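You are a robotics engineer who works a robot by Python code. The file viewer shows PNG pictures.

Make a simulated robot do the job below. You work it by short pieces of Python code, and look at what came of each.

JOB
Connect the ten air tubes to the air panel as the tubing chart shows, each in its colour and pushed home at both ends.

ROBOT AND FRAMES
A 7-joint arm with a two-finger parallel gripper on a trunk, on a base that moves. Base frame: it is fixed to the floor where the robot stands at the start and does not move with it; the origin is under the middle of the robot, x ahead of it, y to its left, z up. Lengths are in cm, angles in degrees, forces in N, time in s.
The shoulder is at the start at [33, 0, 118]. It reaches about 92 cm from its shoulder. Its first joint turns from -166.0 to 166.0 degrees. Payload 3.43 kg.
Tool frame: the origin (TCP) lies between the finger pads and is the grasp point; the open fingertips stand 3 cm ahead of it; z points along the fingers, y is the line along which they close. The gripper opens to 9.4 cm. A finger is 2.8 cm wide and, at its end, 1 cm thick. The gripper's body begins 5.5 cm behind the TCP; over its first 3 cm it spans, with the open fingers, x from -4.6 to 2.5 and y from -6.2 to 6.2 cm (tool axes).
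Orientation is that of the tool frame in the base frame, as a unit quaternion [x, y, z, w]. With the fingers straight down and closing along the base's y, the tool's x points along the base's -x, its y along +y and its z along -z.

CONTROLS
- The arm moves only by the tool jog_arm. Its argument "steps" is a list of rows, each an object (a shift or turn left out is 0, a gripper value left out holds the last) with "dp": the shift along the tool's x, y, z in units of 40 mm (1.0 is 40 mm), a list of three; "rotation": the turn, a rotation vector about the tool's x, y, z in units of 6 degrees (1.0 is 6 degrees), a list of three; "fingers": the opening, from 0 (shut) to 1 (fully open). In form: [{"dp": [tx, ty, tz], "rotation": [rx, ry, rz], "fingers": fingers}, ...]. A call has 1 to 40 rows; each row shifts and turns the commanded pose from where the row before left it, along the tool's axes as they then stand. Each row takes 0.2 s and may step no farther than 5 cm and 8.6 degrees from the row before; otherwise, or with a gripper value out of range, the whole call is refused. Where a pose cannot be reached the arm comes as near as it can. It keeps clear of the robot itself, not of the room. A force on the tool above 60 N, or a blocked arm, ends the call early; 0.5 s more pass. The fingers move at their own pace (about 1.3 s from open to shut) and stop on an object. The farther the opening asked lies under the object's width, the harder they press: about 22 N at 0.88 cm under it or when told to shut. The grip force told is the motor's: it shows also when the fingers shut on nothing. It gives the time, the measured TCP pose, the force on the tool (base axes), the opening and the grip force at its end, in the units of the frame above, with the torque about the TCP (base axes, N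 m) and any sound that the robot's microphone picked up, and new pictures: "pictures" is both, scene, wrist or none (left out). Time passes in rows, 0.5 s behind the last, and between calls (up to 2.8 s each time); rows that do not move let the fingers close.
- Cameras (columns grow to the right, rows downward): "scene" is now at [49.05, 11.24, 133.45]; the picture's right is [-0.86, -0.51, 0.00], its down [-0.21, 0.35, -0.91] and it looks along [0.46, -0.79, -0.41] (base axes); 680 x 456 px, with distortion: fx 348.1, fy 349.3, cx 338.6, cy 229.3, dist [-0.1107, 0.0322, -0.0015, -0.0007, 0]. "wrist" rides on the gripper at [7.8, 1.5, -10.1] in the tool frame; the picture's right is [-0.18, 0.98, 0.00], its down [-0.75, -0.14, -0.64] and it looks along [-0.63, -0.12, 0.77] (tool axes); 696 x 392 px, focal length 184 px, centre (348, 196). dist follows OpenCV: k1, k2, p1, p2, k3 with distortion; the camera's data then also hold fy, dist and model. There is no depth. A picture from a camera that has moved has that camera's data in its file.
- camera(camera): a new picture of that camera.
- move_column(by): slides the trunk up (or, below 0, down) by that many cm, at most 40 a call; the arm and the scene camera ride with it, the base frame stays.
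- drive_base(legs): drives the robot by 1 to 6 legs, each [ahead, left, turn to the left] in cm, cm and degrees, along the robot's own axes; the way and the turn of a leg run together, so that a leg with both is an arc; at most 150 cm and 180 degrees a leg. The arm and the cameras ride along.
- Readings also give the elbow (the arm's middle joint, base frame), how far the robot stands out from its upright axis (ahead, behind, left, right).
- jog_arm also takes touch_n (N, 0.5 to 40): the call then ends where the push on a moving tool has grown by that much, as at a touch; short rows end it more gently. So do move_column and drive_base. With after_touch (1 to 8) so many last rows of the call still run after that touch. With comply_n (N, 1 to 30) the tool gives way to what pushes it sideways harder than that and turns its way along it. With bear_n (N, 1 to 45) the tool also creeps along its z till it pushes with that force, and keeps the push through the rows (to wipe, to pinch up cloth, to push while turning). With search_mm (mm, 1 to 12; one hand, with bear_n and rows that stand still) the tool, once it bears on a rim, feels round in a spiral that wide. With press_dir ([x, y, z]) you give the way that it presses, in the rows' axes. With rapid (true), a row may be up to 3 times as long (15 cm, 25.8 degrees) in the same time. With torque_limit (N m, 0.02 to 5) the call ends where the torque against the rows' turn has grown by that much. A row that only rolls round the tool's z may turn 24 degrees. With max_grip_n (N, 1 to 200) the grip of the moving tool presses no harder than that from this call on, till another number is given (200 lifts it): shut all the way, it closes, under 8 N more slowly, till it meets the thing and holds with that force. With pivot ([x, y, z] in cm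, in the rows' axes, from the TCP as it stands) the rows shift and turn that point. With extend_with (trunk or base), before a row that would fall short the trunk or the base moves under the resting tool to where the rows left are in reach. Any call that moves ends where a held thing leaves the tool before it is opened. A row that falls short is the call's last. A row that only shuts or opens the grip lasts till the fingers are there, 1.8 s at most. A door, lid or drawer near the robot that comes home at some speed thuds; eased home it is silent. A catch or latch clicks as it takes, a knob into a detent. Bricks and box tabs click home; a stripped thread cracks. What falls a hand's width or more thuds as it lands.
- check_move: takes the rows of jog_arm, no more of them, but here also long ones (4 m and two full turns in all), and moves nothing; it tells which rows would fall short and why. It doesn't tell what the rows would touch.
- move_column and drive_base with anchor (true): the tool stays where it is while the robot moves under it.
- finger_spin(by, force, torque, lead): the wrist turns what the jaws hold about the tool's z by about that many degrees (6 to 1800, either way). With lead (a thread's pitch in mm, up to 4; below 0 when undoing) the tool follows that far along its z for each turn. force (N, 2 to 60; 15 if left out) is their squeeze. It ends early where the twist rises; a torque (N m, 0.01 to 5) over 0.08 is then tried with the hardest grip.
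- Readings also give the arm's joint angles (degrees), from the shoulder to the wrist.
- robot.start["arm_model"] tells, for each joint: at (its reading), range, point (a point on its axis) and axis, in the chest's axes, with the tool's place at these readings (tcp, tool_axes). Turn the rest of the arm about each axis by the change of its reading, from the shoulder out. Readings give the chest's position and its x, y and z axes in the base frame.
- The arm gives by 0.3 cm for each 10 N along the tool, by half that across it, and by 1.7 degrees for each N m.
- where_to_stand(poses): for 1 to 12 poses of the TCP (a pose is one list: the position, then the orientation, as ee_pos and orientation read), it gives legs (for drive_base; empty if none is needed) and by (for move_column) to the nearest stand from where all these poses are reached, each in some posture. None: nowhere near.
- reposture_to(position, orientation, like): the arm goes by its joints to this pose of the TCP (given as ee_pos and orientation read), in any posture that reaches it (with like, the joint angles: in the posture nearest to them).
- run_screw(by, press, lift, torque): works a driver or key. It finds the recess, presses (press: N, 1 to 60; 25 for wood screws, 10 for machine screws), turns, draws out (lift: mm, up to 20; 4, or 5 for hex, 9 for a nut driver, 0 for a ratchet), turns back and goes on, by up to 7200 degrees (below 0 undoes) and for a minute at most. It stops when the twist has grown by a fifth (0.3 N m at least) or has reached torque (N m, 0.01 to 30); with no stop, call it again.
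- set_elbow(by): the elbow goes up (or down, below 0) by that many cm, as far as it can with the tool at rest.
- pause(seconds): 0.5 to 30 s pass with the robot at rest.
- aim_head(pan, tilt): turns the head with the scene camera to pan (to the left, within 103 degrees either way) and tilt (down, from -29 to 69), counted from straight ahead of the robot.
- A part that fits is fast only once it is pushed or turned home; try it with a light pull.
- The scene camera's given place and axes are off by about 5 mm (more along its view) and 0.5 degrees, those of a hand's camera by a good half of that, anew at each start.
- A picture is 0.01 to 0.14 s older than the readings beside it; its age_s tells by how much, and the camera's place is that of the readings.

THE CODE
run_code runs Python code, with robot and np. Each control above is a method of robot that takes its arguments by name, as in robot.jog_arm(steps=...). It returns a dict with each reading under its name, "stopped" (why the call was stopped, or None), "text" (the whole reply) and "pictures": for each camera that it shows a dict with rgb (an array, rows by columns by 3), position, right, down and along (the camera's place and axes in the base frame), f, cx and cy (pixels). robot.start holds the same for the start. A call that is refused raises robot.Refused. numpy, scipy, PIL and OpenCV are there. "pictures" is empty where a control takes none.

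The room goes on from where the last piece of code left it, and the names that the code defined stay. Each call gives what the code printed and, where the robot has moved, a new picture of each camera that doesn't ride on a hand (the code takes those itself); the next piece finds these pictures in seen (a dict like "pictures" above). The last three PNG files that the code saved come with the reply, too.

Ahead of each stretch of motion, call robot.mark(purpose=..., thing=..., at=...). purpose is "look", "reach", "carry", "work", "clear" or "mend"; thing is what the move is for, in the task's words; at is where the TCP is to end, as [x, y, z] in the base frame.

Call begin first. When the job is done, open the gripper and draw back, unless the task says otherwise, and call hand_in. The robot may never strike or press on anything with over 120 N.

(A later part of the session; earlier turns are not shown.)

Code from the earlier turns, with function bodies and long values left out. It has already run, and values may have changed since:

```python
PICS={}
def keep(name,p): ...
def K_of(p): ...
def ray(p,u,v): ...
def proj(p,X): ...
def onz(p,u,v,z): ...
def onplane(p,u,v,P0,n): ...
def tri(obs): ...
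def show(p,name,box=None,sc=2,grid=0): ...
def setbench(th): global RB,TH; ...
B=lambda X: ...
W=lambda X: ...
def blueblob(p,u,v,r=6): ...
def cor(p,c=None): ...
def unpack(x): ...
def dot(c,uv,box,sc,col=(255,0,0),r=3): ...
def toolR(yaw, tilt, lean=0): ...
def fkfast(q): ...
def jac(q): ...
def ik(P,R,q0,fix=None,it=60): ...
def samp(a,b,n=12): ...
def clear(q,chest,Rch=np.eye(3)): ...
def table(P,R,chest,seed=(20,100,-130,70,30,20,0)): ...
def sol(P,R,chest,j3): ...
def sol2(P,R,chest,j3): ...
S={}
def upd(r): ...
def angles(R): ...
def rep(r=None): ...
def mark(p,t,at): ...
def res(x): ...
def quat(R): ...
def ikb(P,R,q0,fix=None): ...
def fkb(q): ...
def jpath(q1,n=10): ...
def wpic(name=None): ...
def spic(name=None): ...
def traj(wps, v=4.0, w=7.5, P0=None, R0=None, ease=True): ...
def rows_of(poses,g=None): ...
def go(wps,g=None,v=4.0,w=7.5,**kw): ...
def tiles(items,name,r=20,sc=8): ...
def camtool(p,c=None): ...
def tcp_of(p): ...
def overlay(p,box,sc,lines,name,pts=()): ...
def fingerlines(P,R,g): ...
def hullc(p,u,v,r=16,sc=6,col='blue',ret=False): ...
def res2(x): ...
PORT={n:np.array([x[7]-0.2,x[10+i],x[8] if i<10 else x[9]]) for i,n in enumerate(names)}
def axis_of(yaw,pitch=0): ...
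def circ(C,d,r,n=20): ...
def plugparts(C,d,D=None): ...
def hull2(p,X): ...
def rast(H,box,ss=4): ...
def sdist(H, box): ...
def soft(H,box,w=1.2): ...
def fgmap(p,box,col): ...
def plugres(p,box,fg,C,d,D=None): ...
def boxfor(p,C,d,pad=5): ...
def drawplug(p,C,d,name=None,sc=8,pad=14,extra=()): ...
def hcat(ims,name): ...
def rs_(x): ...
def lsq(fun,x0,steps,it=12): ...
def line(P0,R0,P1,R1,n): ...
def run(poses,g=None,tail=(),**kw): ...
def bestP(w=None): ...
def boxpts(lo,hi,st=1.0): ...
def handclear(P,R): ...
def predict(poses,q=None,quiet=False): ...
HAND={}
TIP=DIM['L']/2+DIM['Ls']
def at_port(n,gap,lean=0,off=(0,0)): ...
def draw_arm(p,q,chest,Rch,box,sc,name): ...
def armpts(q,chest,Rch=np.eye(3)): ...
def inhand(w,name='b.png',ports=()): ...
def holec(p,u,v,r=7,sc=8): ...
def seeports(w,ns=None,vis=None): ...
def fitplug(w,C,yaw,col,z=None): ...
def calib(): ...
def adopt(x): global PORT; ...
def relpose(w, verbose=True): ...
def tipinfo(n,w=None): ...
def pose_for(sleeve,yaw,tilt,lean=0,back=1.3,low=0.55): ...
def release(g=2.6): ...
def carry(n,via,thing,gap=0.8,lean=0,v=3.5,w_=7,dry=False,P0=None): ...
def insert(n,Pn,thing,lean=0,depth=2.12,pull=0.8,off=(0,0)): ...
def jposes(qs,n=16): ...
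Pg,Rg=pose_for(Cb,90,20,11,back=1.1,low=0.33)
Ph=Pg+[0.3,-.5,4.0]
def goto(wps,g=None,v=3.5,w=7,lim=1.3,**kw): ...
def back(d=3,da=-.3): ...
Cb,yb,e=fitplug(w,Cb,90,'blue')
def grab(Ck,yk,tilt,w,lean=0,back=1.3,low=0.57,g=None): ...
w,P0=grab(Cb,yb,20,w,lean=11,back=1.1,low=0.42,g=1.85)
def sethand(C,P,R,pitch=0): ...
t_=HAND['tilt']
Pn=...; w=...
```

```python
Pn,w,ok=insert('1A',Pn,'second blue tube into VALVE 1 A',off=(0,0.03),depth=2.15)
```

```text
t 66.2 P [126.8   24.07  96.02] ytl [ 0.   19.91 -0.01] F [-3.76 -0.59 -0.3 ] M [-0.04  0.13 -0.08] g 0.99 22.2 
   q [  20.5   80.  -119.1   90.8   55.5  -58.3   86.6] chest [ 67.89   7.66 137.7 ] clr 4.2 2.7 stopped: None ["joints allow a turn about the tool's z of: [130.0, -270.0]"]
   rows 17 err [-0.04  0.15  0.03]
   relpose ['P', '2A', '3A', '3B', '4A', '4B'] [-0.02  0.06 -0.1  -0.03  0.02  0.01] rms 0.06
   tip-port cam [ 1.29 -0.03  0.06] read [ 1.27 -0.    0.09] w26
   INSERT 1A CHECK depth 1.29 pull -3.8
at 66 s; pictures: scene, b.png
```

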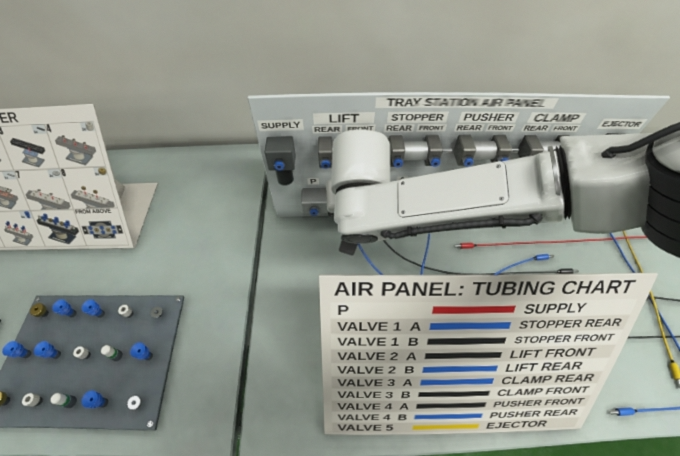

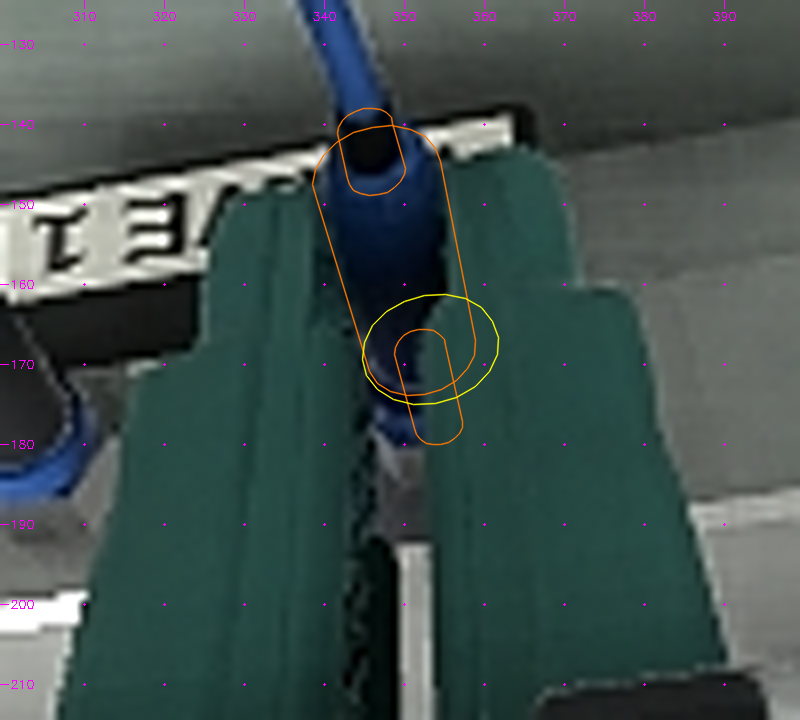

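```python
Cw=Pn+S['R']@HAND['c']
mark('mend','second blue tube at VALVE 1 A',Pn+[-.45,0,-.15])
d_=S['R'].T@np.array([-0.5,0,-0.18])/4
r=upd(robot.jog_arm(steps=[{'fingers':1.8/9.4},{'dp':list(d_)},{},{'fingers':0.0}]));rep()
w=wpic();Pn=relpose(w);sethand(Cw,Pn,S['R']);inhand(w,'b.png',['1A']);
```

```text
t 68.7 P [126.22  23.87  95.89] ytl [ 0.11 20.49  0.03] F [-2.33 -0.59  2.7 ] M [-0.02 -0.04 -0.02] g 0.99 22.3 
   q [  21.1   79.6 -119.4   92.    53.7  -58.6   87.8] chest [ 67.85   7.65 137.71] clr 3.5 3.3 stopped: None ['mean force: [-0.63, 0.28, 0.65]', "joints allow a turn about the tool's z of: [130.0, -280.0]"]
   relpose ['SUPPLY', 'P', '2A', '3A', '3B', '4A', '4B'] [-0.03  0.06  0.    0.03  0.02  0.01] rms 0.06
   hand [-0.13  0.    3.06] tilt 20.5
at 69 s; pictures: scene, b.png
```

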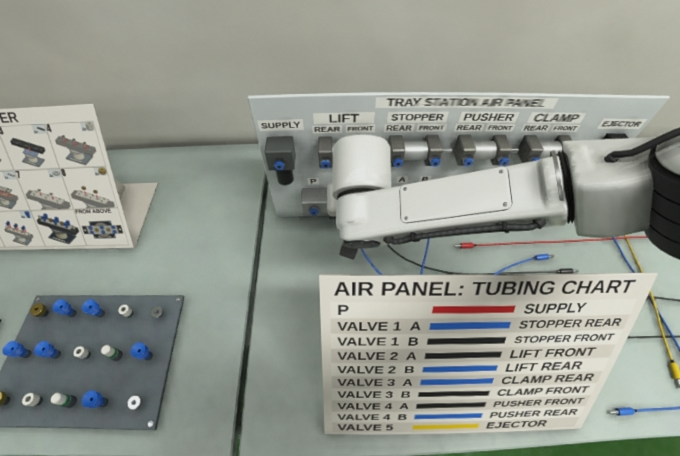

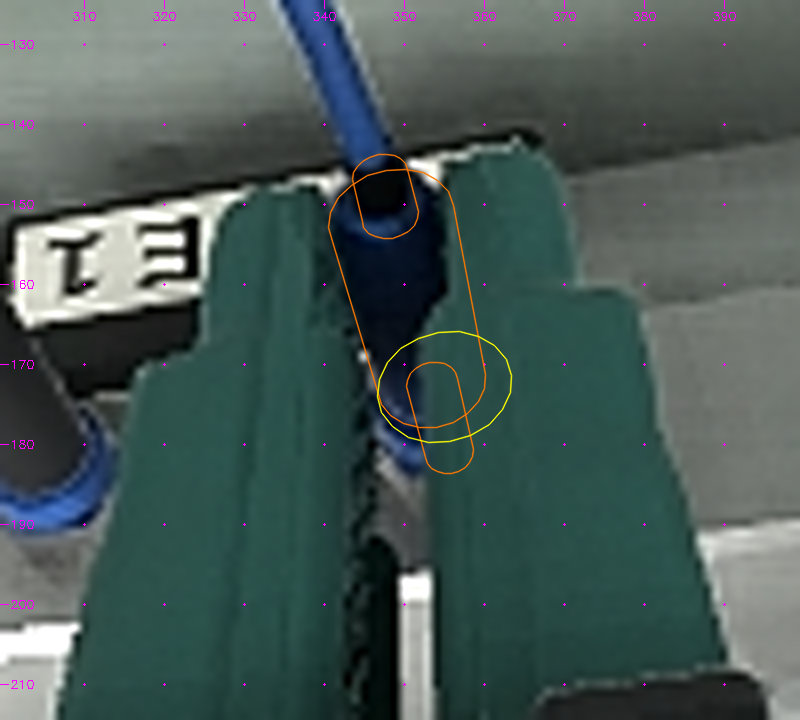

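```python
def pushhome(n,Pn,thing,depth=2.12,pull=0.8):
    dep=(Pn+S['R']@(HAND['c']+HAND['d']*TIP)-PORT[n])[0];R=S['R'];Pb=Pn+[depth-dep,0,0]
    mark('work',thing,Pn+[1.5-dep,0,0])
    r=run(line(Pn,R,Pb,R,max(3,int((depth-dep)/.18)))+[(Pb,R)]+line(Pb,R,Pb-[pull,0,0],R,2)[1:],touch_n=22)
    Pn,w=tipinfo(n);inhand(w,'b.png',[n]);return Pn,w
Pn,w=pushhome('1A',Pn,'second blue tube into VALVE 1 A',depth=2.05)
```

```text
t 70.6 P [126.55  23.98  95.86] ytl [ 0.27 20.7   0.26] F [ 5.05  2.7  -1.1 ] M [ 0.09 -0.07  0.05] g 0.99 21.8 
   q [  20.9   80.2 -119.8   91.8   54.   -57.9   87.8] chest [ 67.88   7.79 137.45] clr 3.6 3.0 stopped: None ["joints allow a turn about the tool's z of: [130.0, -280.0]", 'heard: snap']
   rows 7 err [ 0.26  0.13 -0.03]
   relpose ['P', '2A', '3A', '3B', '4A', '4B'] [-0.12 -0.    0.04  0.01  0.01  0.01] rms 0.08
   tip-port cam [ 1.56 -0.01 -0.02] read [ 1.55  0.05 -0.01] w28
at 71 s; pictures: scene, b.png
```

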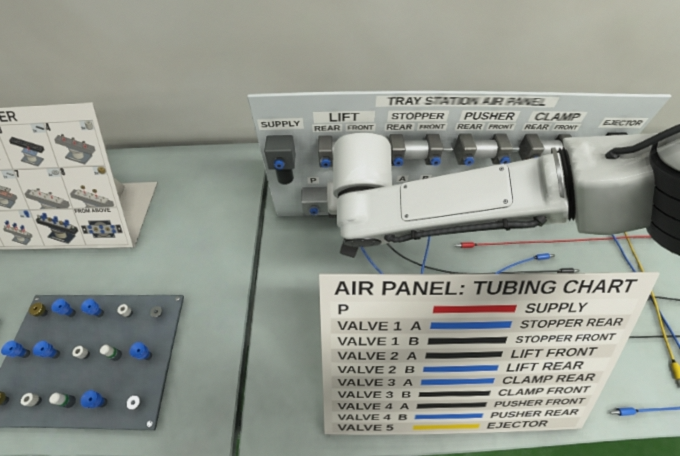

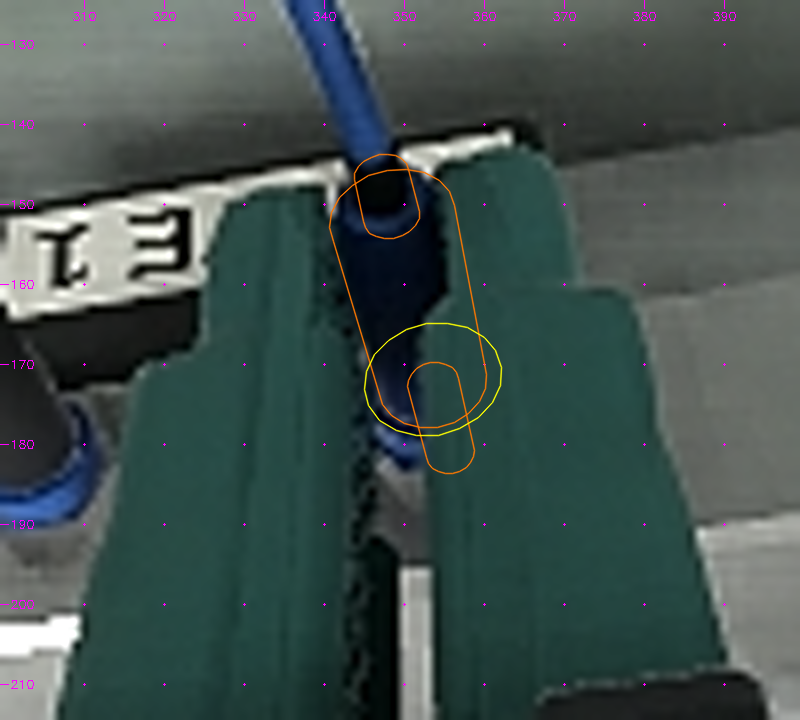

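```python
def bk(t): return 2.8*np.cos(np.radians(t))-1.17
Ck=np.array([113.8,-21.2,85.6]);Pg,Rg=pose_for(Ck,83,20,back=bk(20));Ph=Pg+[0,-.5,4]
mark('clear','second blue tube',back()[0]);release(2.6)
mark('reach','second black tube, first plug',Pg)
goto([back(),(np.array([123.3,17,102]),toolR(15,20)),(np.array([119.5,-8,102]),toolR(60,20)),(Ph,Rg)],v=4.2,w=7.5)
w=wpic();Ck,yk,e=fitplug(w,Ck,83,'black');print(w['name'],Ck,yk,e);show(w,'a.png');drawplug(cor(w),Ck,axis_of(yk),'b.png',pad=25);
```

```text
released g 2.59 F [-0.61 -0.03  0.8 ] []
  pred n 15 ok True q_end [  67.   82. -120.   75.  113.  -56.  -86.] arm [3.54 4.46] [0 0] hand [ 3.9   1.48 11.66] [ 4  0 14] 
     qmin [  22.   82. -130.   75.   54.  -60.  -86.] qmax [  67.  102. -119.  112.  113.  -29.   89.] maxstep [ 6.  4.  4.  6. 13.  6. 22.]
t 76.1 P [113.23 -22.87  92.21] ytl [83.   20.03  0.28] F [-0.73  0.05  1.3 ] M [-0.    0.01  0.01] g 2.59 0.1 
   q [  68.3   79.  -117.3   74.9  108.6  -57.5  -85.2] chest [ 67.86   7.69 138.7 ] clr 9.3 12.6 stopped: None ["joints allow a turn about the tool's z of: [280.0, -90.0]"]
   rows 15 err [-0.43 -0.   -0.14] 0.28 deg
w29 [114.04 -21.07  85.6 ] 80.87107673490623 0.15438160119251662
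at 76 s; pictures: scene, a.png, b.png
```

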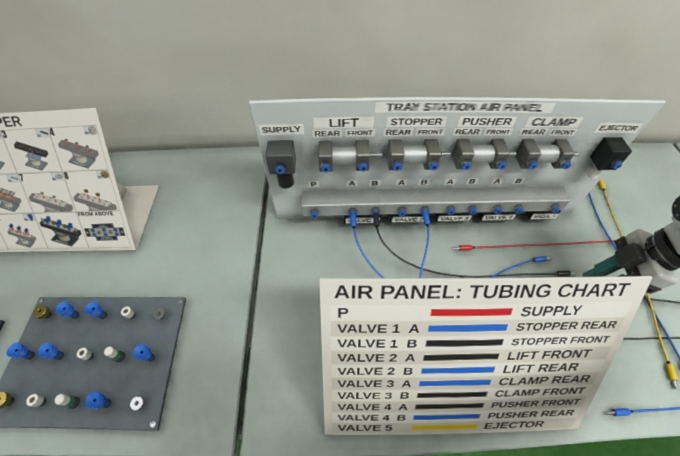

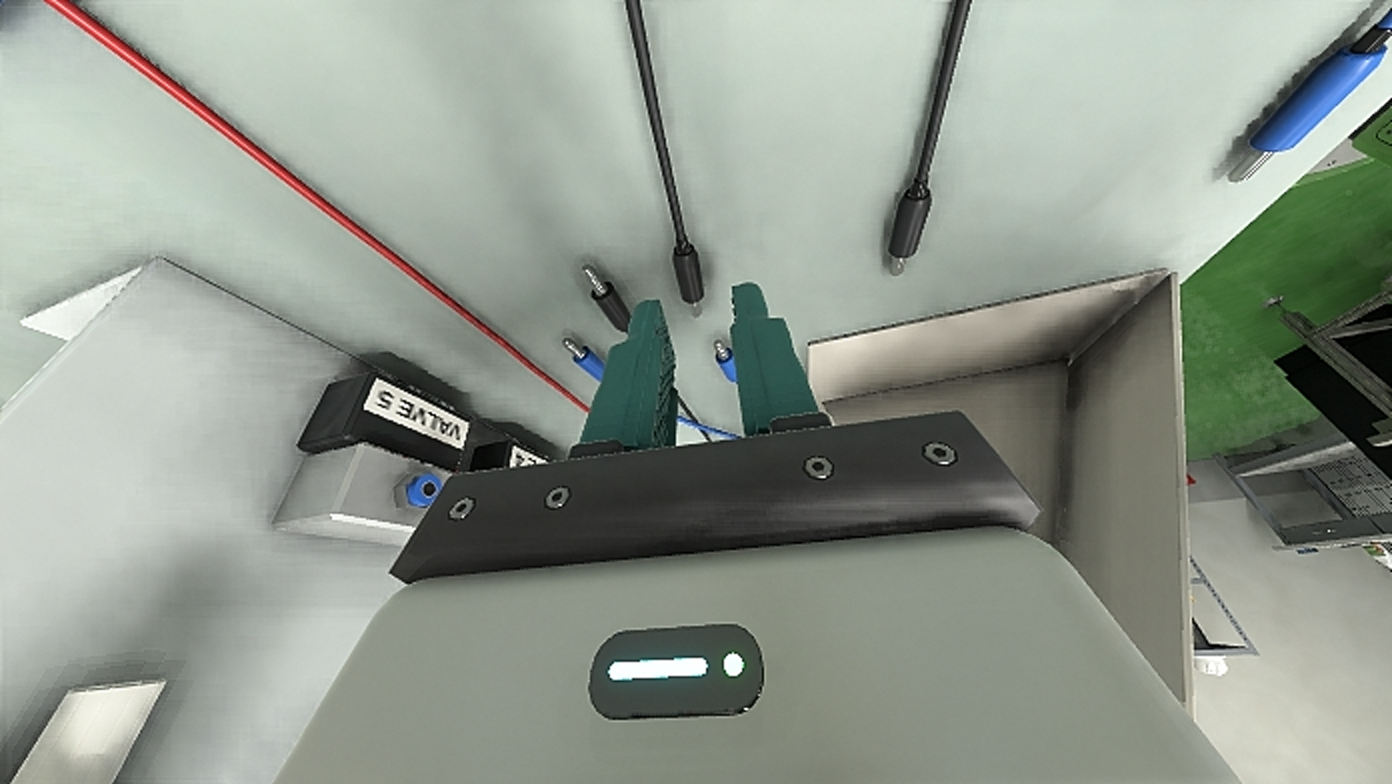

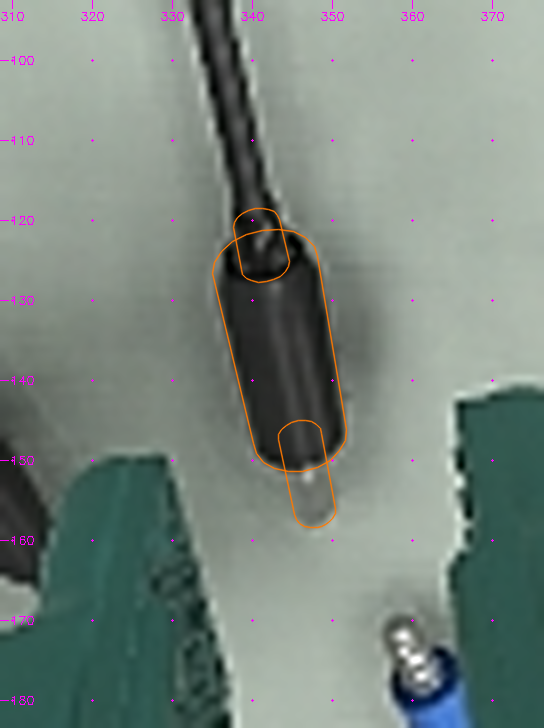

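```python
w,P0=grab(Ck,yk,20,w,back=bk(20));t_=HAND['tilt']
assert 0.9<S['g']<1.15
via=[(P0+[.5,3,4],S['R']),(np.array([117.5,-8,98]),toolR(65,t_)),(np.array([122.3,6,100.5]),toolR(30,t_)),(np.array([123.6,12.8,99]),toolR(8,t_))]
o=carry('2A',via,'',dry=True);print([round(float(x[2][0]),1) for x in o])
```

```text
pred n 10 ok True q_end [  66.   74. -118.   69.  108.  -55.  -86.] arm [ 7.83 12.49] [9 9] hand [13.08 10.19  7.64] [0 9 9] 
     qmin [  66.   74. -118.   69.  108.  -57.  -86.] qmax [  68.   78. -117.   74.  108.  -55.  -85.] maxstep [0. 1. 0. 1. 0. 0. 0.]
t 79.3 P [113.89 -22.4   88.53] ytl [80.68 19.5   0.34] F [ 0.18 -0.37 -0.7 ] M [0.01 0.   0.01] g 1.01 22.1 
   q [  65.7   74.4 -117.1   68.9  106.7  -56.1  -85. ] chest [ 67.87   7.7  138.7 ] clr 7.9 12.3 stopped: None ["joints allow a turn about the tool's z of: [280.0, -80.0]"]
   rows 11 err [ 0.03 -0.17  0.2 ]
   grasp P [113.99 -22.41  88.56] aim [113.86 -22.23  88.33]
   hand [-0.27  0.    3.24] tilt 19.5
  pred n 16 ok True q_end [  37.   75. -118.  100.   48.  -61.   79.] arm [2.1  5.41] [15 15] hand [4.65 2.9  9.56] [15 14  0] 
     qmin [  37.   75. -124.   74.   48.  -61.  -81.] qmax [  67.   91. -117.  108.  106.  -37.   79.] maxstep [ 3.  3.  1.  7.  7.  4. 16.]
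  pred n 1 ok True q_end [  35.   75. -116.   95.   51.  -60.   76.] arm [3.74 3.2 ] [0 0] hand [ 6.89  1.16 15.32] [0 0 0] 
     qmin [  35.   75. -116.   95.   51.  -60.   76.] qmax [  35.   75. -116.   95.   51.  -60.   76.] maxstep 
[7.5, 6.7, 5.8, 5.7, 6.0, 5.9, 5.4, 5.2, 5.1, 5.0, 4.8, 4.5, 3.9, 3.4, 2.7, 2.1]
at 79 s; pictures: scene, b.png
```

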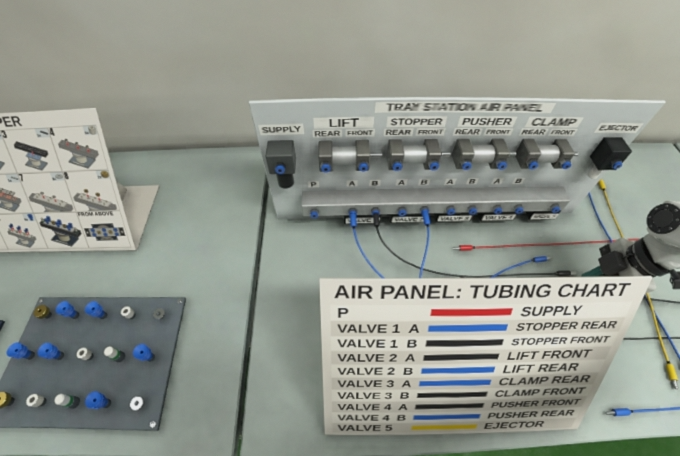

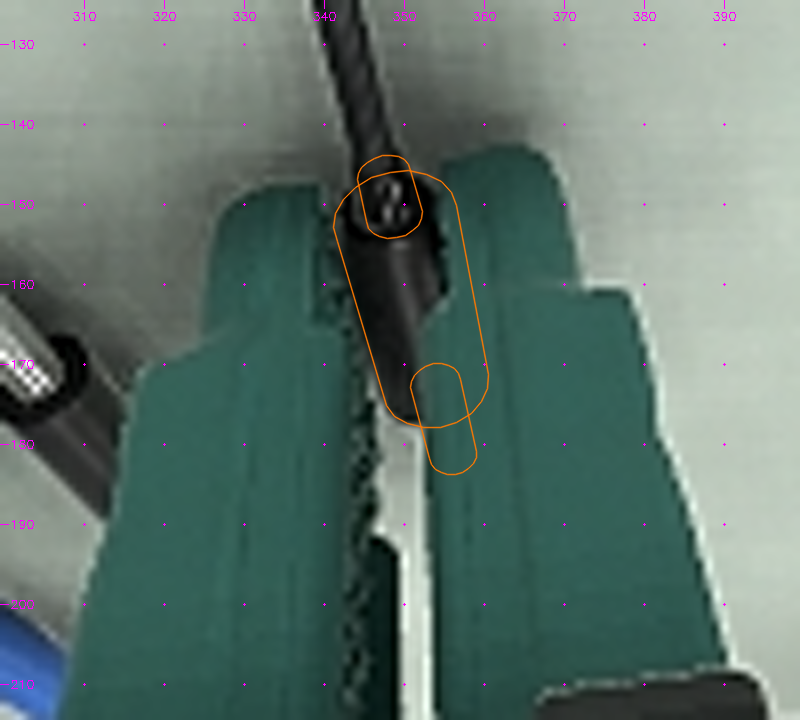

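```python
def grab(Ck,yk,tilt,w,lean=0,back=None,low=0.58,g=None,over=0.3,first=(),P0=None):
    Pg,Rg=pose_for(Ck,yk,tilt,lean,bk(tilt) if back is None else back,low);P0=bestP(w) if P0 is None else P0
    n=int(np.ceil(np.linalg.norm(Pg+[0,0,.3]-P0)/0.55));Pa=Pg+[0,0,min(.3,P0[2]-Pg[2])]
    poses=line(P0,S['R'],Pa,Rg,n)+line(Pa,Rg,Pg-[0,0,over],Rg,6)[1:]
    o=predict(poses);assert all(x[0] for x in o) and min(min(x[2]) for x in o)>1.2 and min(min(x[3]) for x in o)>0.6
    r=upd(robot.jog_arm(steps=list(first)+rows_of(poses,g)+[{'fingers':0.0}],touch_n=3,after_touch=1));rep()
    w2=wpic();P=bestP(w2);print('   grasp P',P,'aim',Pg)
    sethand(Ck,P,S['R']);inhand(w2,'b.png');return w2,P
mark('mend','second black tube, first plug',P0-[0,0,.2])
release(1.8)
w,P0=grab(Ck,yk,20,w,P0=P0)
```

```text
released g 1.79 F [-0.55 -0.32 -0.8 ] []
  pred n 7 ok True q_end [  66.   74. -117.   68.  107.  -56.  -86.] arm [ 7.76 12.45] [6 6] hand [14.   10.15  7.33] [0 6 6] 
     qmin [  66.   74. -117.   68.  107.  -56.  -86.] qmax [  66.   74. -117.   69.  107.  -56.  -85.] maxstep [0. 0. 0. 0. 0. 0. 0.]
t 83.5 P [113.7  -22.27  88.4 ] ytl [81.1  20.14 -0.04] F [0.7  0.56 1.5 ] M [ 0.01 -0.01 -0.03] g 1.0 22.1 
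   q [  66.3   73.9 -116.9   69.4  106.4  -55.9  -85.7] chest [ 67.86   7.7  138.7 ] clr 7.8 12.6 stopped: None ['mean force: [-0.22, -0.16, 1.27]', "joints allow a turn about the tool's z of: [280.0, -80.0]", 'a touch in row 7; it went on from row 8']
   grasp P [113.72 -22.19  88.35] aim [113.86 -22.23  88.32]
   hand [-0.13  0.    2.98] tilt 20.1
at 83 s; pictures: scene, b.png
```

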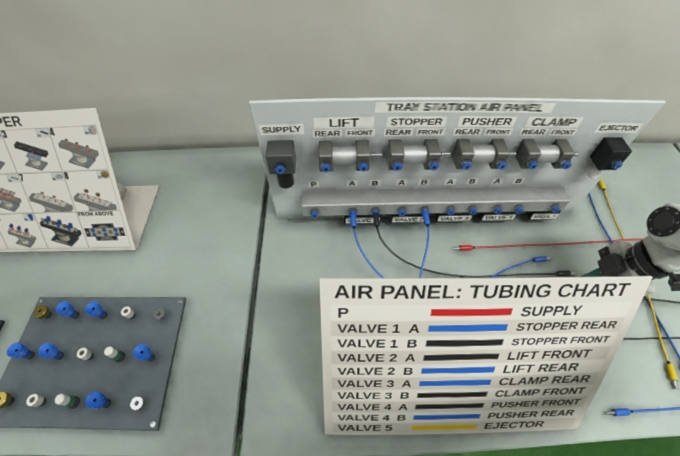

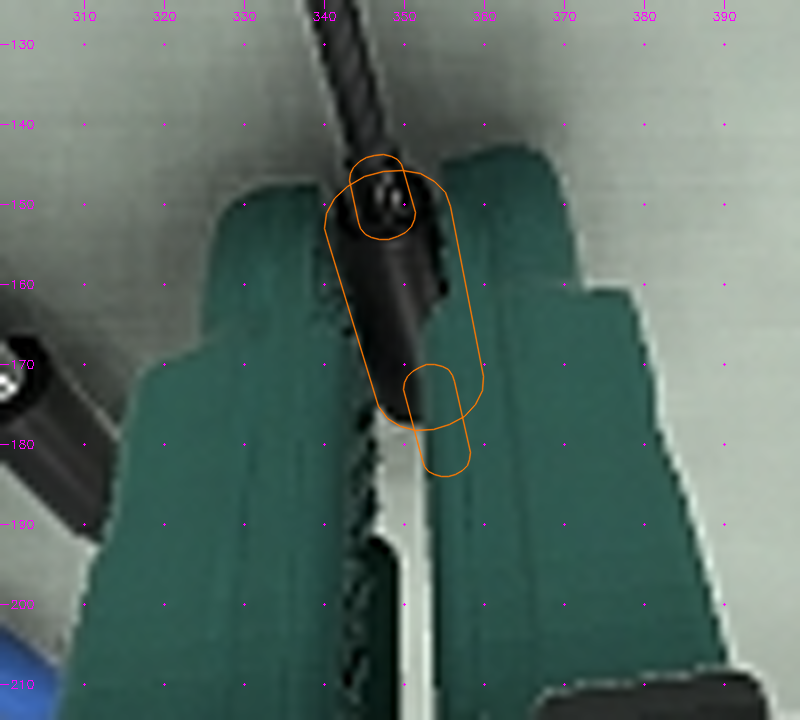

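```python
t_=HAND['tilt']
via=[(P0+[.5,3,3.5],S['R']),(np.array([117.5,-8,97]),toolR(65,t_)),(np.array([122.3,6,100.5]),toolR(30,t_)),(np.array([123.6,12.8,99]),toolR(8,t_))]
Pn,w=carry('2A',via,'second black tube to VALVE 2 A')
```

```text
pred n 16 ok True q_end [  38.   74. -117.   99.   46.  -62.   78.] arm [1.8  5.31] [15 15] hand [4.68 2.94 9.28] [15 14  0] 
     qmin [  38.   74. -124.   74.   46.  -62.  -82.] qmax [  68.   90. -117.  108.  106.  -37.   78.] maxstep [ 3.  3.  1.  7.  7.  4. 16.]
  pred n 1 ok True q_end [  35.   74. -116.   94.   49.  -60.   76.] arm [3.35 3.1 ] [0 0] hand [ 6.91  1.11 15.06] [0 0 0] 
     qmin [  35.   74. -116.   94.   49.  -60.   76.] qmax [  35.   74. -116.   94.   49.  -60.   76.] maxstep 
t 87.1 P [124.37  13.9   95.72] ytl [ 0.02 20.26  0.14] F [ 1.04 -0.09 -0.5 ] M [0.02 0.02 0.03] g 1.0 22.3 
   q [  38.7   72.4 -114.7  100.2   46.   -64.1   76.8] chest [ 67.83   7.7  138.06] clr 1.4 5.4 stopped: None ["joints allow a turn about the tool's z of: [140.0, -280.0]"]
   rows 16 err [ 0.09 -0.02 -0.03] 0.18 deg
   relpose ['LIFT_R', 'CLAMP_R', 'CLAMP_F', 'P', '3A', '3B', '4A', '4B', '5'] [ 0.01  0.06  0.02 -0.01 -0.04  0.06] rms 0.05
   tip-port cam [-0.74 -0.12 -0.08] read [-0.77 -0.09 -0.03] w32
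at 87 s; pictures: scene, a.png, b.png
```

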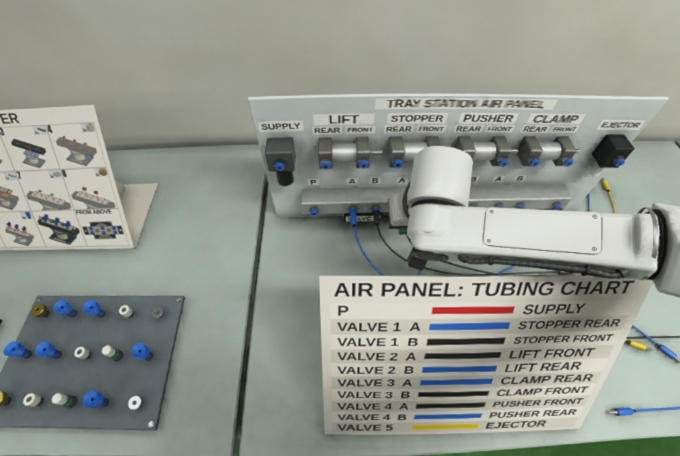

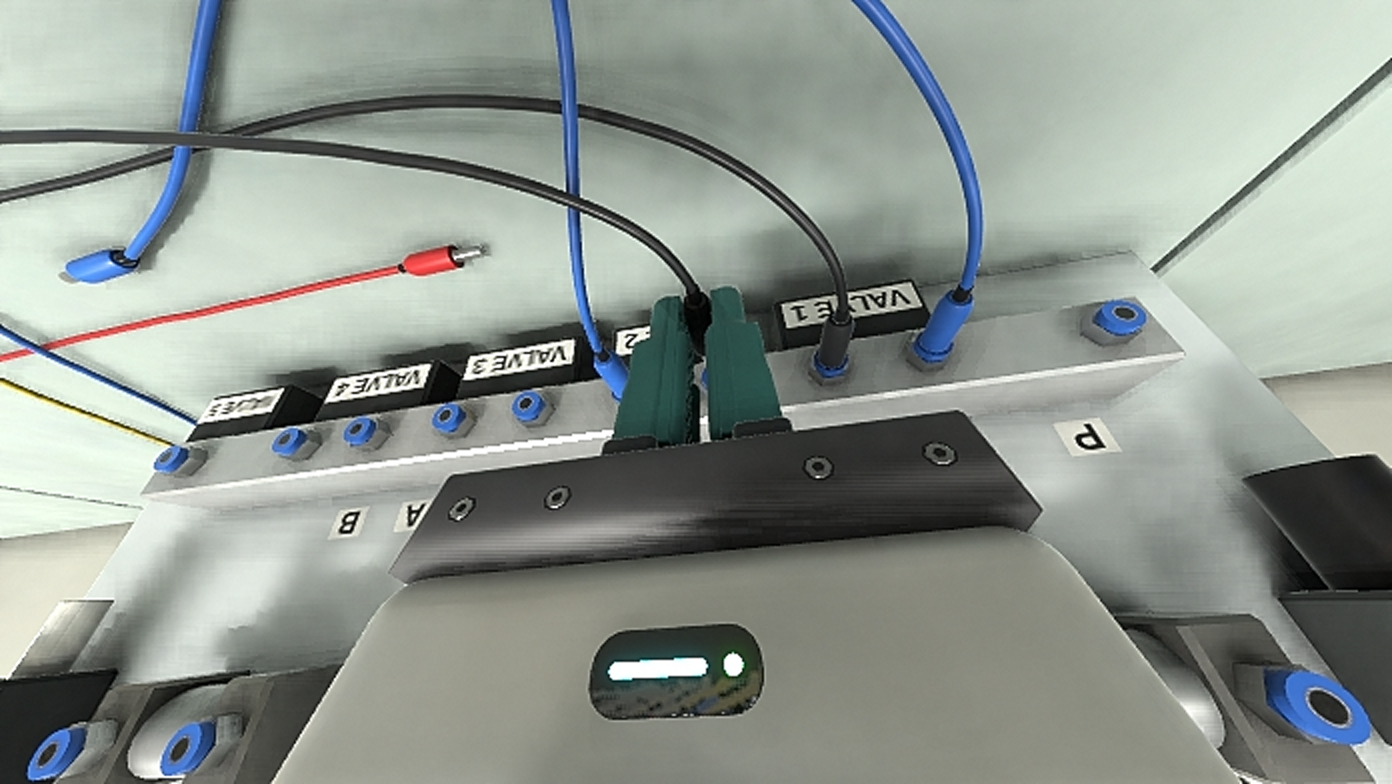

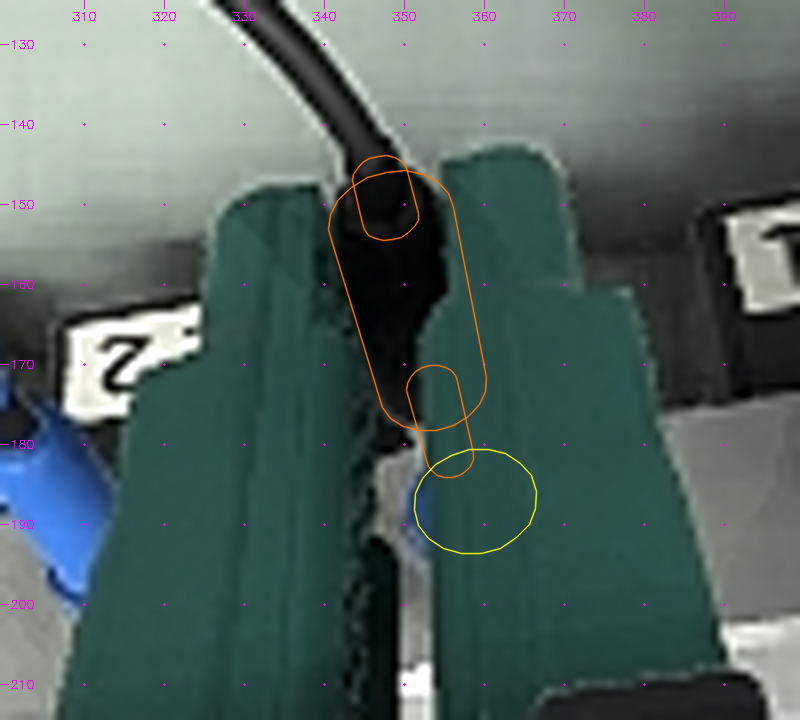

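```python
Pn,w,ok=insert('2A',Pn,'second black tube into VALVE 2 A')
```

```text
t 90.8 P [126.68  13.92  95.74] ytl [-0.15 20.51 -0.15] F [ 6.19 -1.25 -1.  ] M [-0.07 -0.11 -0.04] g 1.0 21.9 
   q [  36.    72.5 -113.2   95.    48.   -62.7   74.5] chest [ 67.97   7.83 138.04] clr 2.9 3.0 stopped: None ["joints allow a turn about the tool's z of: [140.0, -270.0]", 'heard: snap']
   rows 17 err [ 0.28  0.01 -0.01]
   relpose ['P', '3A', '3B', '4A', '4B', '5'] [ 0.    0.05 -0.05  0.01  0.01 -0.03] rms 0.07
   tip-port cam [ 1.68  0.03 -0.  ] read [1.67 0.04 0.04] w33
   INSERT 2A ok depth 1.68 pull 6.2
at 91 s; pictures: scene, b.png
```

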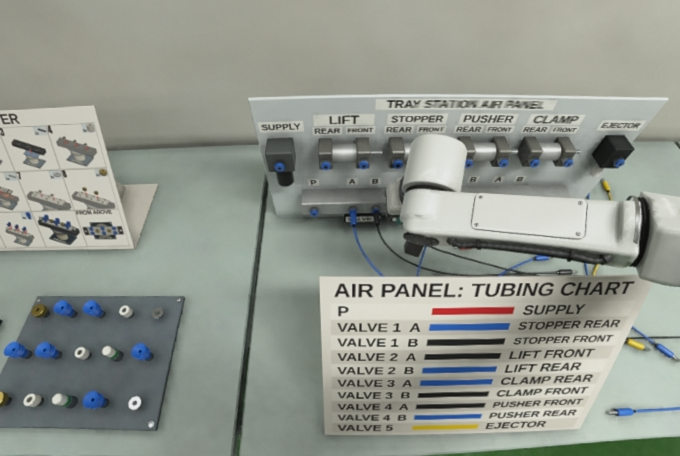

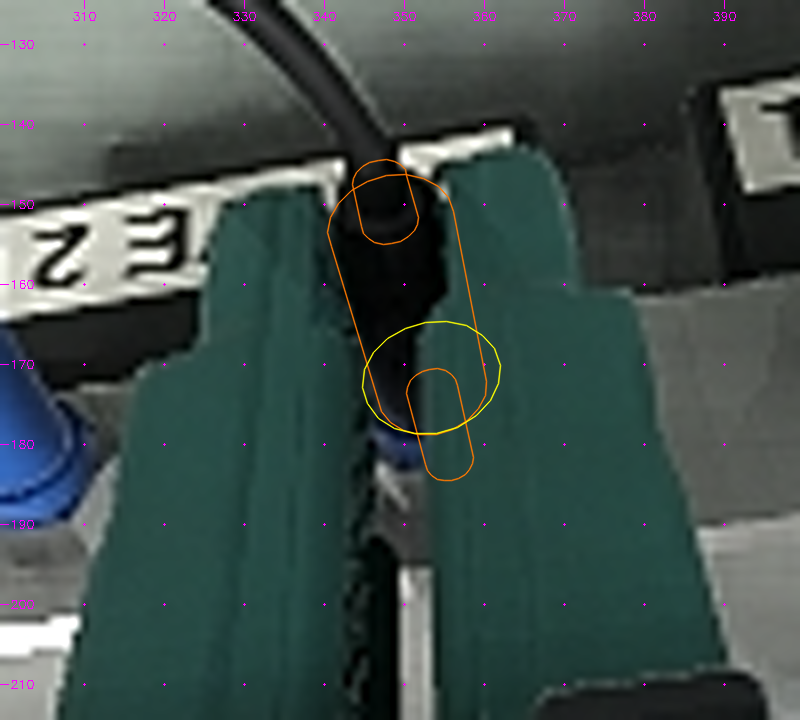

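```python
HB=np.concatenate([boxpts([-2.4,-5.05,-11.5],[2.4,5.05,-5.5],.8),boxpts([-4.6,-2.5,-10.5],[-2.5,2.5,-6],1.0)])
w=PICS['w32'];Cr,yr,e=fitplug(w,[125,-.6,85.6],91,'red');print(Cr,yr,e)
drawplug(cor(w),Cr,axis_of(yr),'b.png',pad=15)
for lean in (-8,-10,-12,-14):
    Pg,Rg=pose_for(Cr,yr,20,lean,back=bk(20),low=.38);q,ok=ikb(Pg,Rg,(40,80,-125,80,100,-40,-50));print(lean,np.round(handclear(Pg,Rg),2),np.round(handclear(Pg+[0,0,2],Rg),2),q.round(),np.round(clear(q,S['chest'],S['Rch']),1))
```

```text
[125.12  -0.41  85.6 ] 90.91527432883801 0.11311061073817977
-8 [12.39  0.21  7.09] [12.81  1.08  9.09] [  45.   77. -121.   75.  103.  -41.  -70.] [4.5 2.7]
-10 [12.07  0.23  6.88] [12.5   1.37  8.88] [  46.   77. -122.   77.  100.  -38.  -68.] [3.9 3.4]
-12 [11.76  0.51  6.66] [12.18  1.66  8.66] [  47.   78. -124.   79.   98.  -35.  -67.] [3.2 4. ]
-14 [11.39  0.81  6.43] [11.82  1.96  8.43] [  48.   78. -125.   81.   96.  -31.  -65.] [2.6 4.7]
at 91 s; pictures: b.png
```

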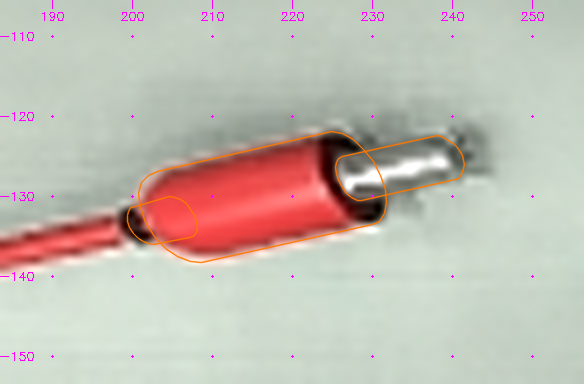

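```python
Pg,Rg=pose_for(Cr,yr,20,-13,back=bk(20),low=.38);Ph=Pg+[-.9,-.5,4]
mark('clear','second black tube',back()[0]);release(1.9)
mark('reach','red tube, first plug',Pg)
goto([back(3.5),(np.array([123.2,8,100]),toolR(30,20,-2)),(np.array([122.8,0,96.5]),toolR(75,20,-9)),(Ph,Rg)],v=4,w=7.5)
r=upd(robot.set_elbow(by=6));rep()
w=wpic();Cr,yr,e=fitplug(w,Cr,yr,'red');print(w['name'],Cr,yr,e);show(w,'a.png');drawplug(cor(w),Cr,axis_of(yr),'b.png',pad=25);
```

```text
released g 1.89 F [-0.43 -0.4  -0.1 ] []
  pred n 15 ok True q_end [  50.   83. -125.   88.   96.  -33.  -62.] arm [3.66 4.26] [0 0] hand [ 5.11  1.15 10.54] [ 3  0 14] 
     qmin [  37.   74. -127.   88.   49.  -65.  -62.] qmax [  51.   90. -113.  107.   96.  -31.   76.] maxstep [ 3.  3.  2.  5.  6.  4. 15.]
t 95.7 P [123.17  -1.88  92.45] ytl [ 90.95  20.17 -12.97] F [ 0.23 -1.08 -0.2 ] M [ 0.02 -0.01  0.02] g 1.89 0.2 
   q [  51.    82.9 -124.3   89.1   94.9  -33.7  -60.8] chest [ 67.96   7.76 137.98] clr 4.5 4.7 stopped: None ["joints allow a turn about the tool's z of: [260.0, -110.0]"]
   rows 15 err [-0.42  0.21  0.01] 0.19 deg
t 96.8 P [123.14  -1.84  92.42] ytl [ 90.97  20.31 -12.79] F [-0.4 -1.   0.2] M [ 0.01  0.   -0.02] g 1.89 0.0 
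   q [  41.2   92.  -138.2   87.   117.7  -20.6  -70.5] chest [ 67.96   7.75 138.43] clr 7.0 4.7 stopped: None []
w34 [125.27  -0.44  85.6 ] 90.82267972502025 0.12312498026085121
at 97 s; pictures: scene, a.png, b.png
```

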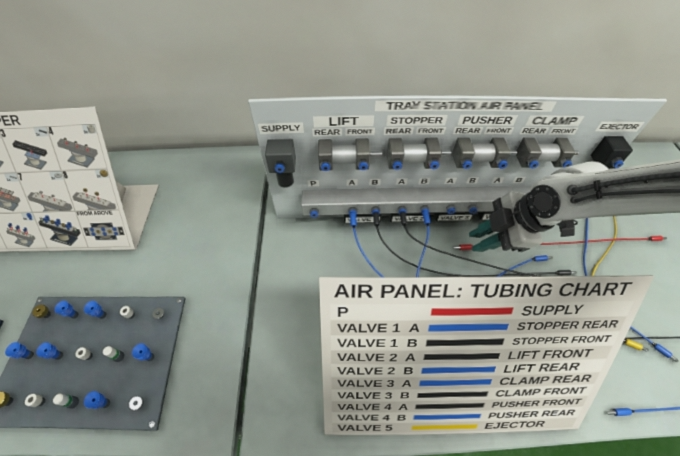

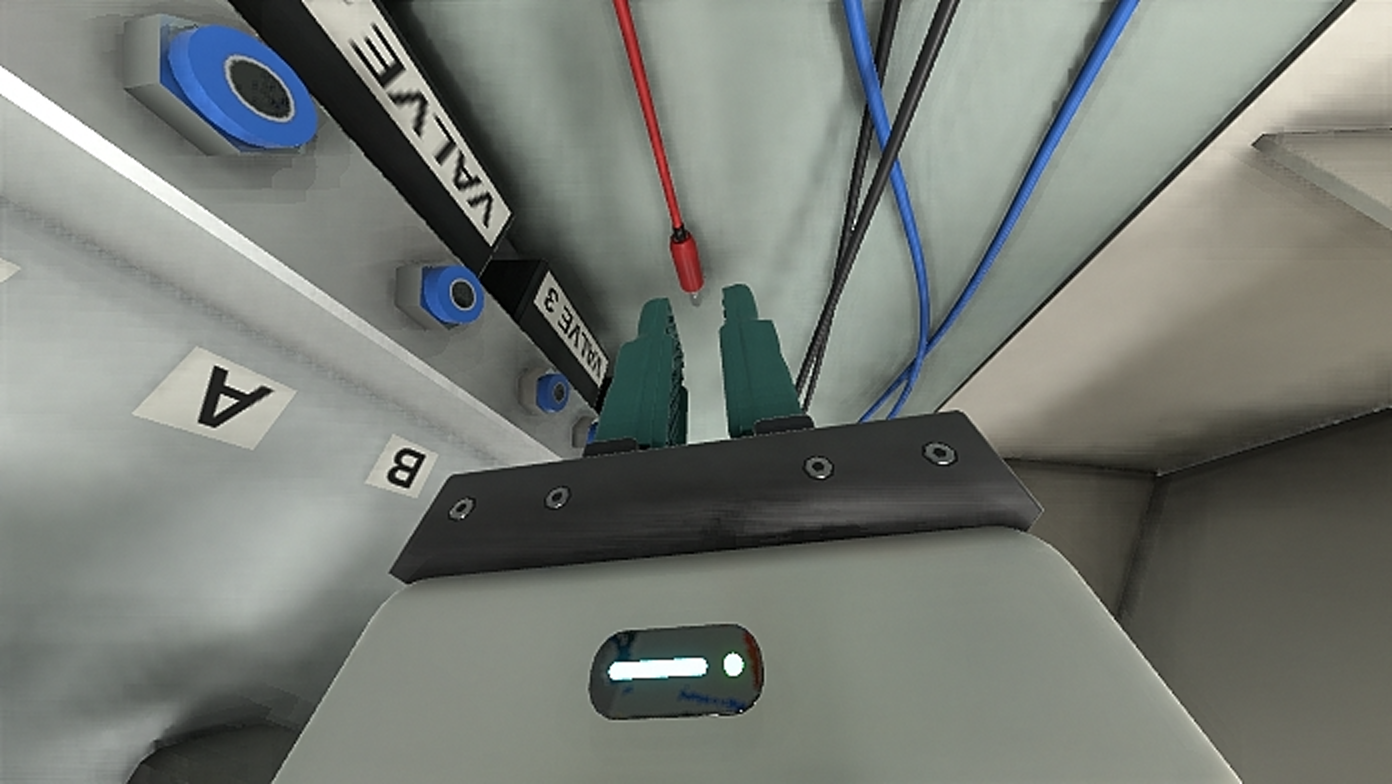

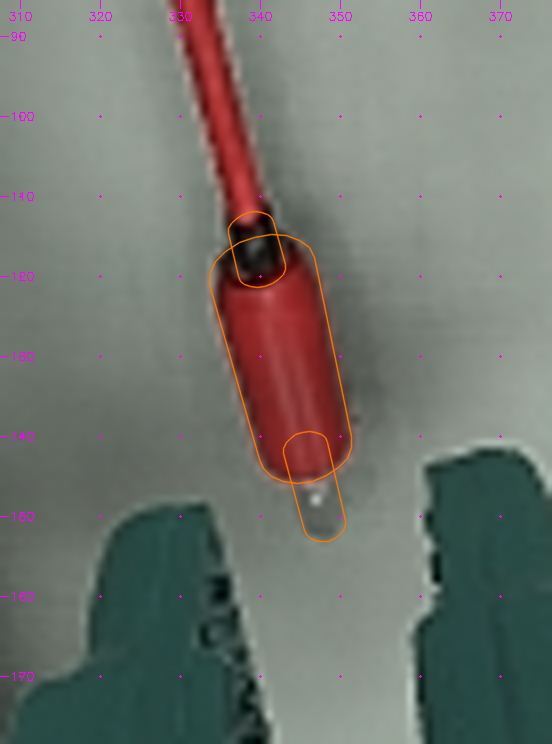

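```python
import inspect
def grab(Ck,yk,tilt,w,lean=0,back=None,low=0.58,g=None,over=0.3,P0=None,hlim=0.6):
    Pg,Rg=pose_for(Ck,yk,tilt,lean,bk(tilt) if back is None else back,low);P0=bestP(w) if P0 is None else P0
    up=np.cross(axis_of(yk),Rg[:,1]);h=min(1.3,(P0[2]-Pg[2])*.6);Pm=Pg+up*h;Pa=Pg+up*min(.3,h*.5)
    n=max(1,int(np.ceil(np.linalg.norm(Pm-P0)/0.6)))
    poses=line(P0,S['R'],Pm,Rg,n)+line(Pm,Rg,Pa,Rg,2)[1:]+line(Pa,Rg,Pg-[0,0,over],Rg,6)[1:]
    o=predict(poses);assert all(x[0] for x in o) and min(min(x[2]) for x in o)>1.2 and min(min(x[3]) for x in o)>hlim
    r=upd(robot.jog_arm(steps=rows_of(poses,g)+[{'fingers':0.0}],touch_n=3,after_touch=1));rep()
    w2=wpic();P=bestP(w2);print('   grasp P',P,'aim',Pg)
    sethand(Ck,P,S['R']);inhand(w2,'b.png');return w2,P
w,P0=grab(Cr,yr,20,w,lean=-14,low=.36,over=.25,hlim=.4,back=1.42)
```

```text
pred n 13 ok True q_end [  39.   85. -137.   79.  116.  -21.  -74.] arm [5.36 4.54] [12  6] hand [11.32  0.64  6.2 ] [ 0 12 12] 
     qmin [  39.   85. -138.   79.  116.  -21.  -74.] qmax [  41.   91. -137.   86.  117.  -20.  -71.] maxstep [0. 1. 0. 1. 0. 0. 1.]
t 100.7 P [124.66  -1.84  88.59] ytl [ 90.55  19.7  -14.11] F [0.18 0.14 1.8 ] M [ 0.    0.   -0.02] g 0.92 21.6 
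   q [  45.4   80.6 -129.    80.7  100.   -27.9  -65.1] chest [ 67.95   7.76 138.38] clr 3.6 4.4 stopped: None ['mean force: [0.04, -0.14, 1.34]', "joints allow a turn about the tool's z of: [270.0, -100.0]", 'a touch in row 11; it went on from row 14']
   grasp P [124.67  -1.81  88.7 ] aim [124.58  -1.58  88.45]
   hand [-0.21  0.    3.47] tilt 19.7
at 101 s; pictures: scene, b.png
```

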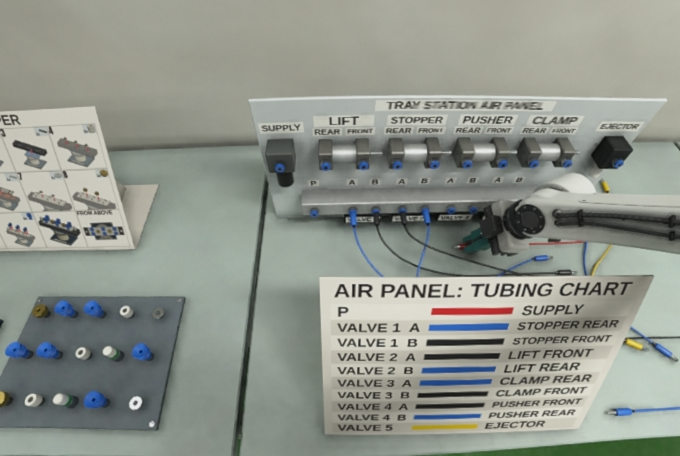

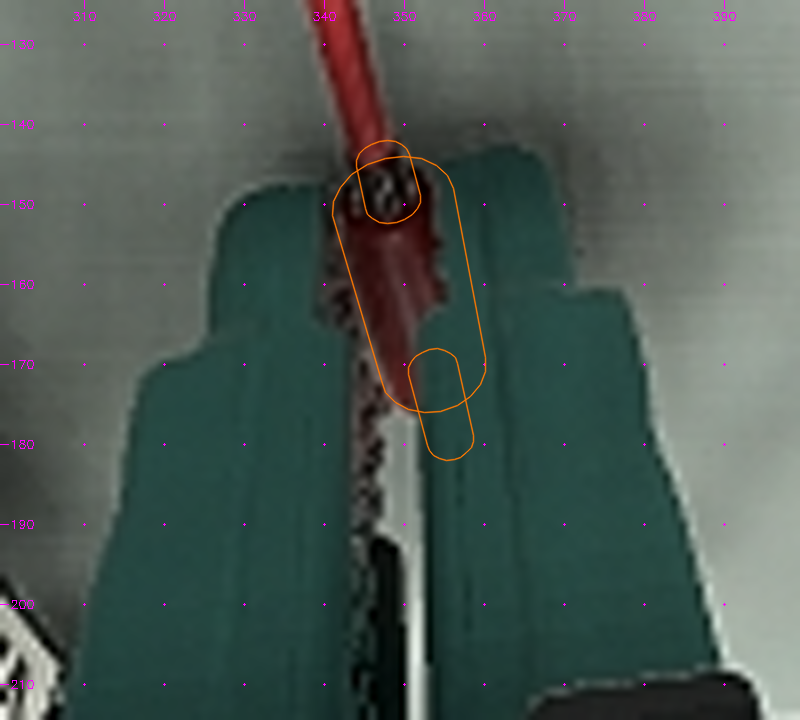

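```python
Cn=np.array([122.8,Cr[1]+.2,85.68]);Rn=toolR(90.6,19.7,0);Pn_=Cn-Rn@HAND['c']
mark('mend','red tube, first plug',Pn_)
poses=line(P0,S['R'],Pn_,Rn,5);predict(poses)
run(poses,tail=[{},{'fingers':1.9/9.4}])
w=wpic();Cr,yr,e=fitplug(w,Cn,90.6,'red');print(w['name'],Cr,yr,e);drawplug(cor(w),Cr,axis_of(yr),'b.png',pad=25);show(w,'a.png');
```

```text
pred n 5 ok True q_end [  42.   79. -124.   73.  111.  -46.  -72.] arm [4.21 2.24] [0 4] hand [11.43  0.72  7.03] [4 0 0] 
     qmin [  42.   79. -128.   73.  103.  -46.  -72.] qmax [  45.   80. -124.   79.  111.  -32.  -67.] maxstep [1. 0. 1. 2. 2. 4. 1.]
t 101.7 P [124.28  -1.89  88.96] ytl [90.65 19.71 -9.97] F [ 0.22 -0.57  0.5 ] M [ 0.   -0.02 -0.01] g 0.01 17.5 
   q [  45.    79.9 -126.    78.4  103.8  -34.6  -68.2] chest [ 67.95   7.77 138.29] clr 4.8 3.5 stopped: stopped in row 4: the held thing left the tool; the commanded pose is now the measured one ["joints allow a turn about the tool's z of: [270.0, -100.0]", 'stopped in row 4: the held thing left the tool; the commanded pose is now the measured one']
   rows 7 err [ 1.47 -0.28  0.09]
w36 [122.84  -0.18  85.6 ] 90.49450785965305 0.5924164758559939
at 102 s; pictures: scene, b.png, a.png
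```

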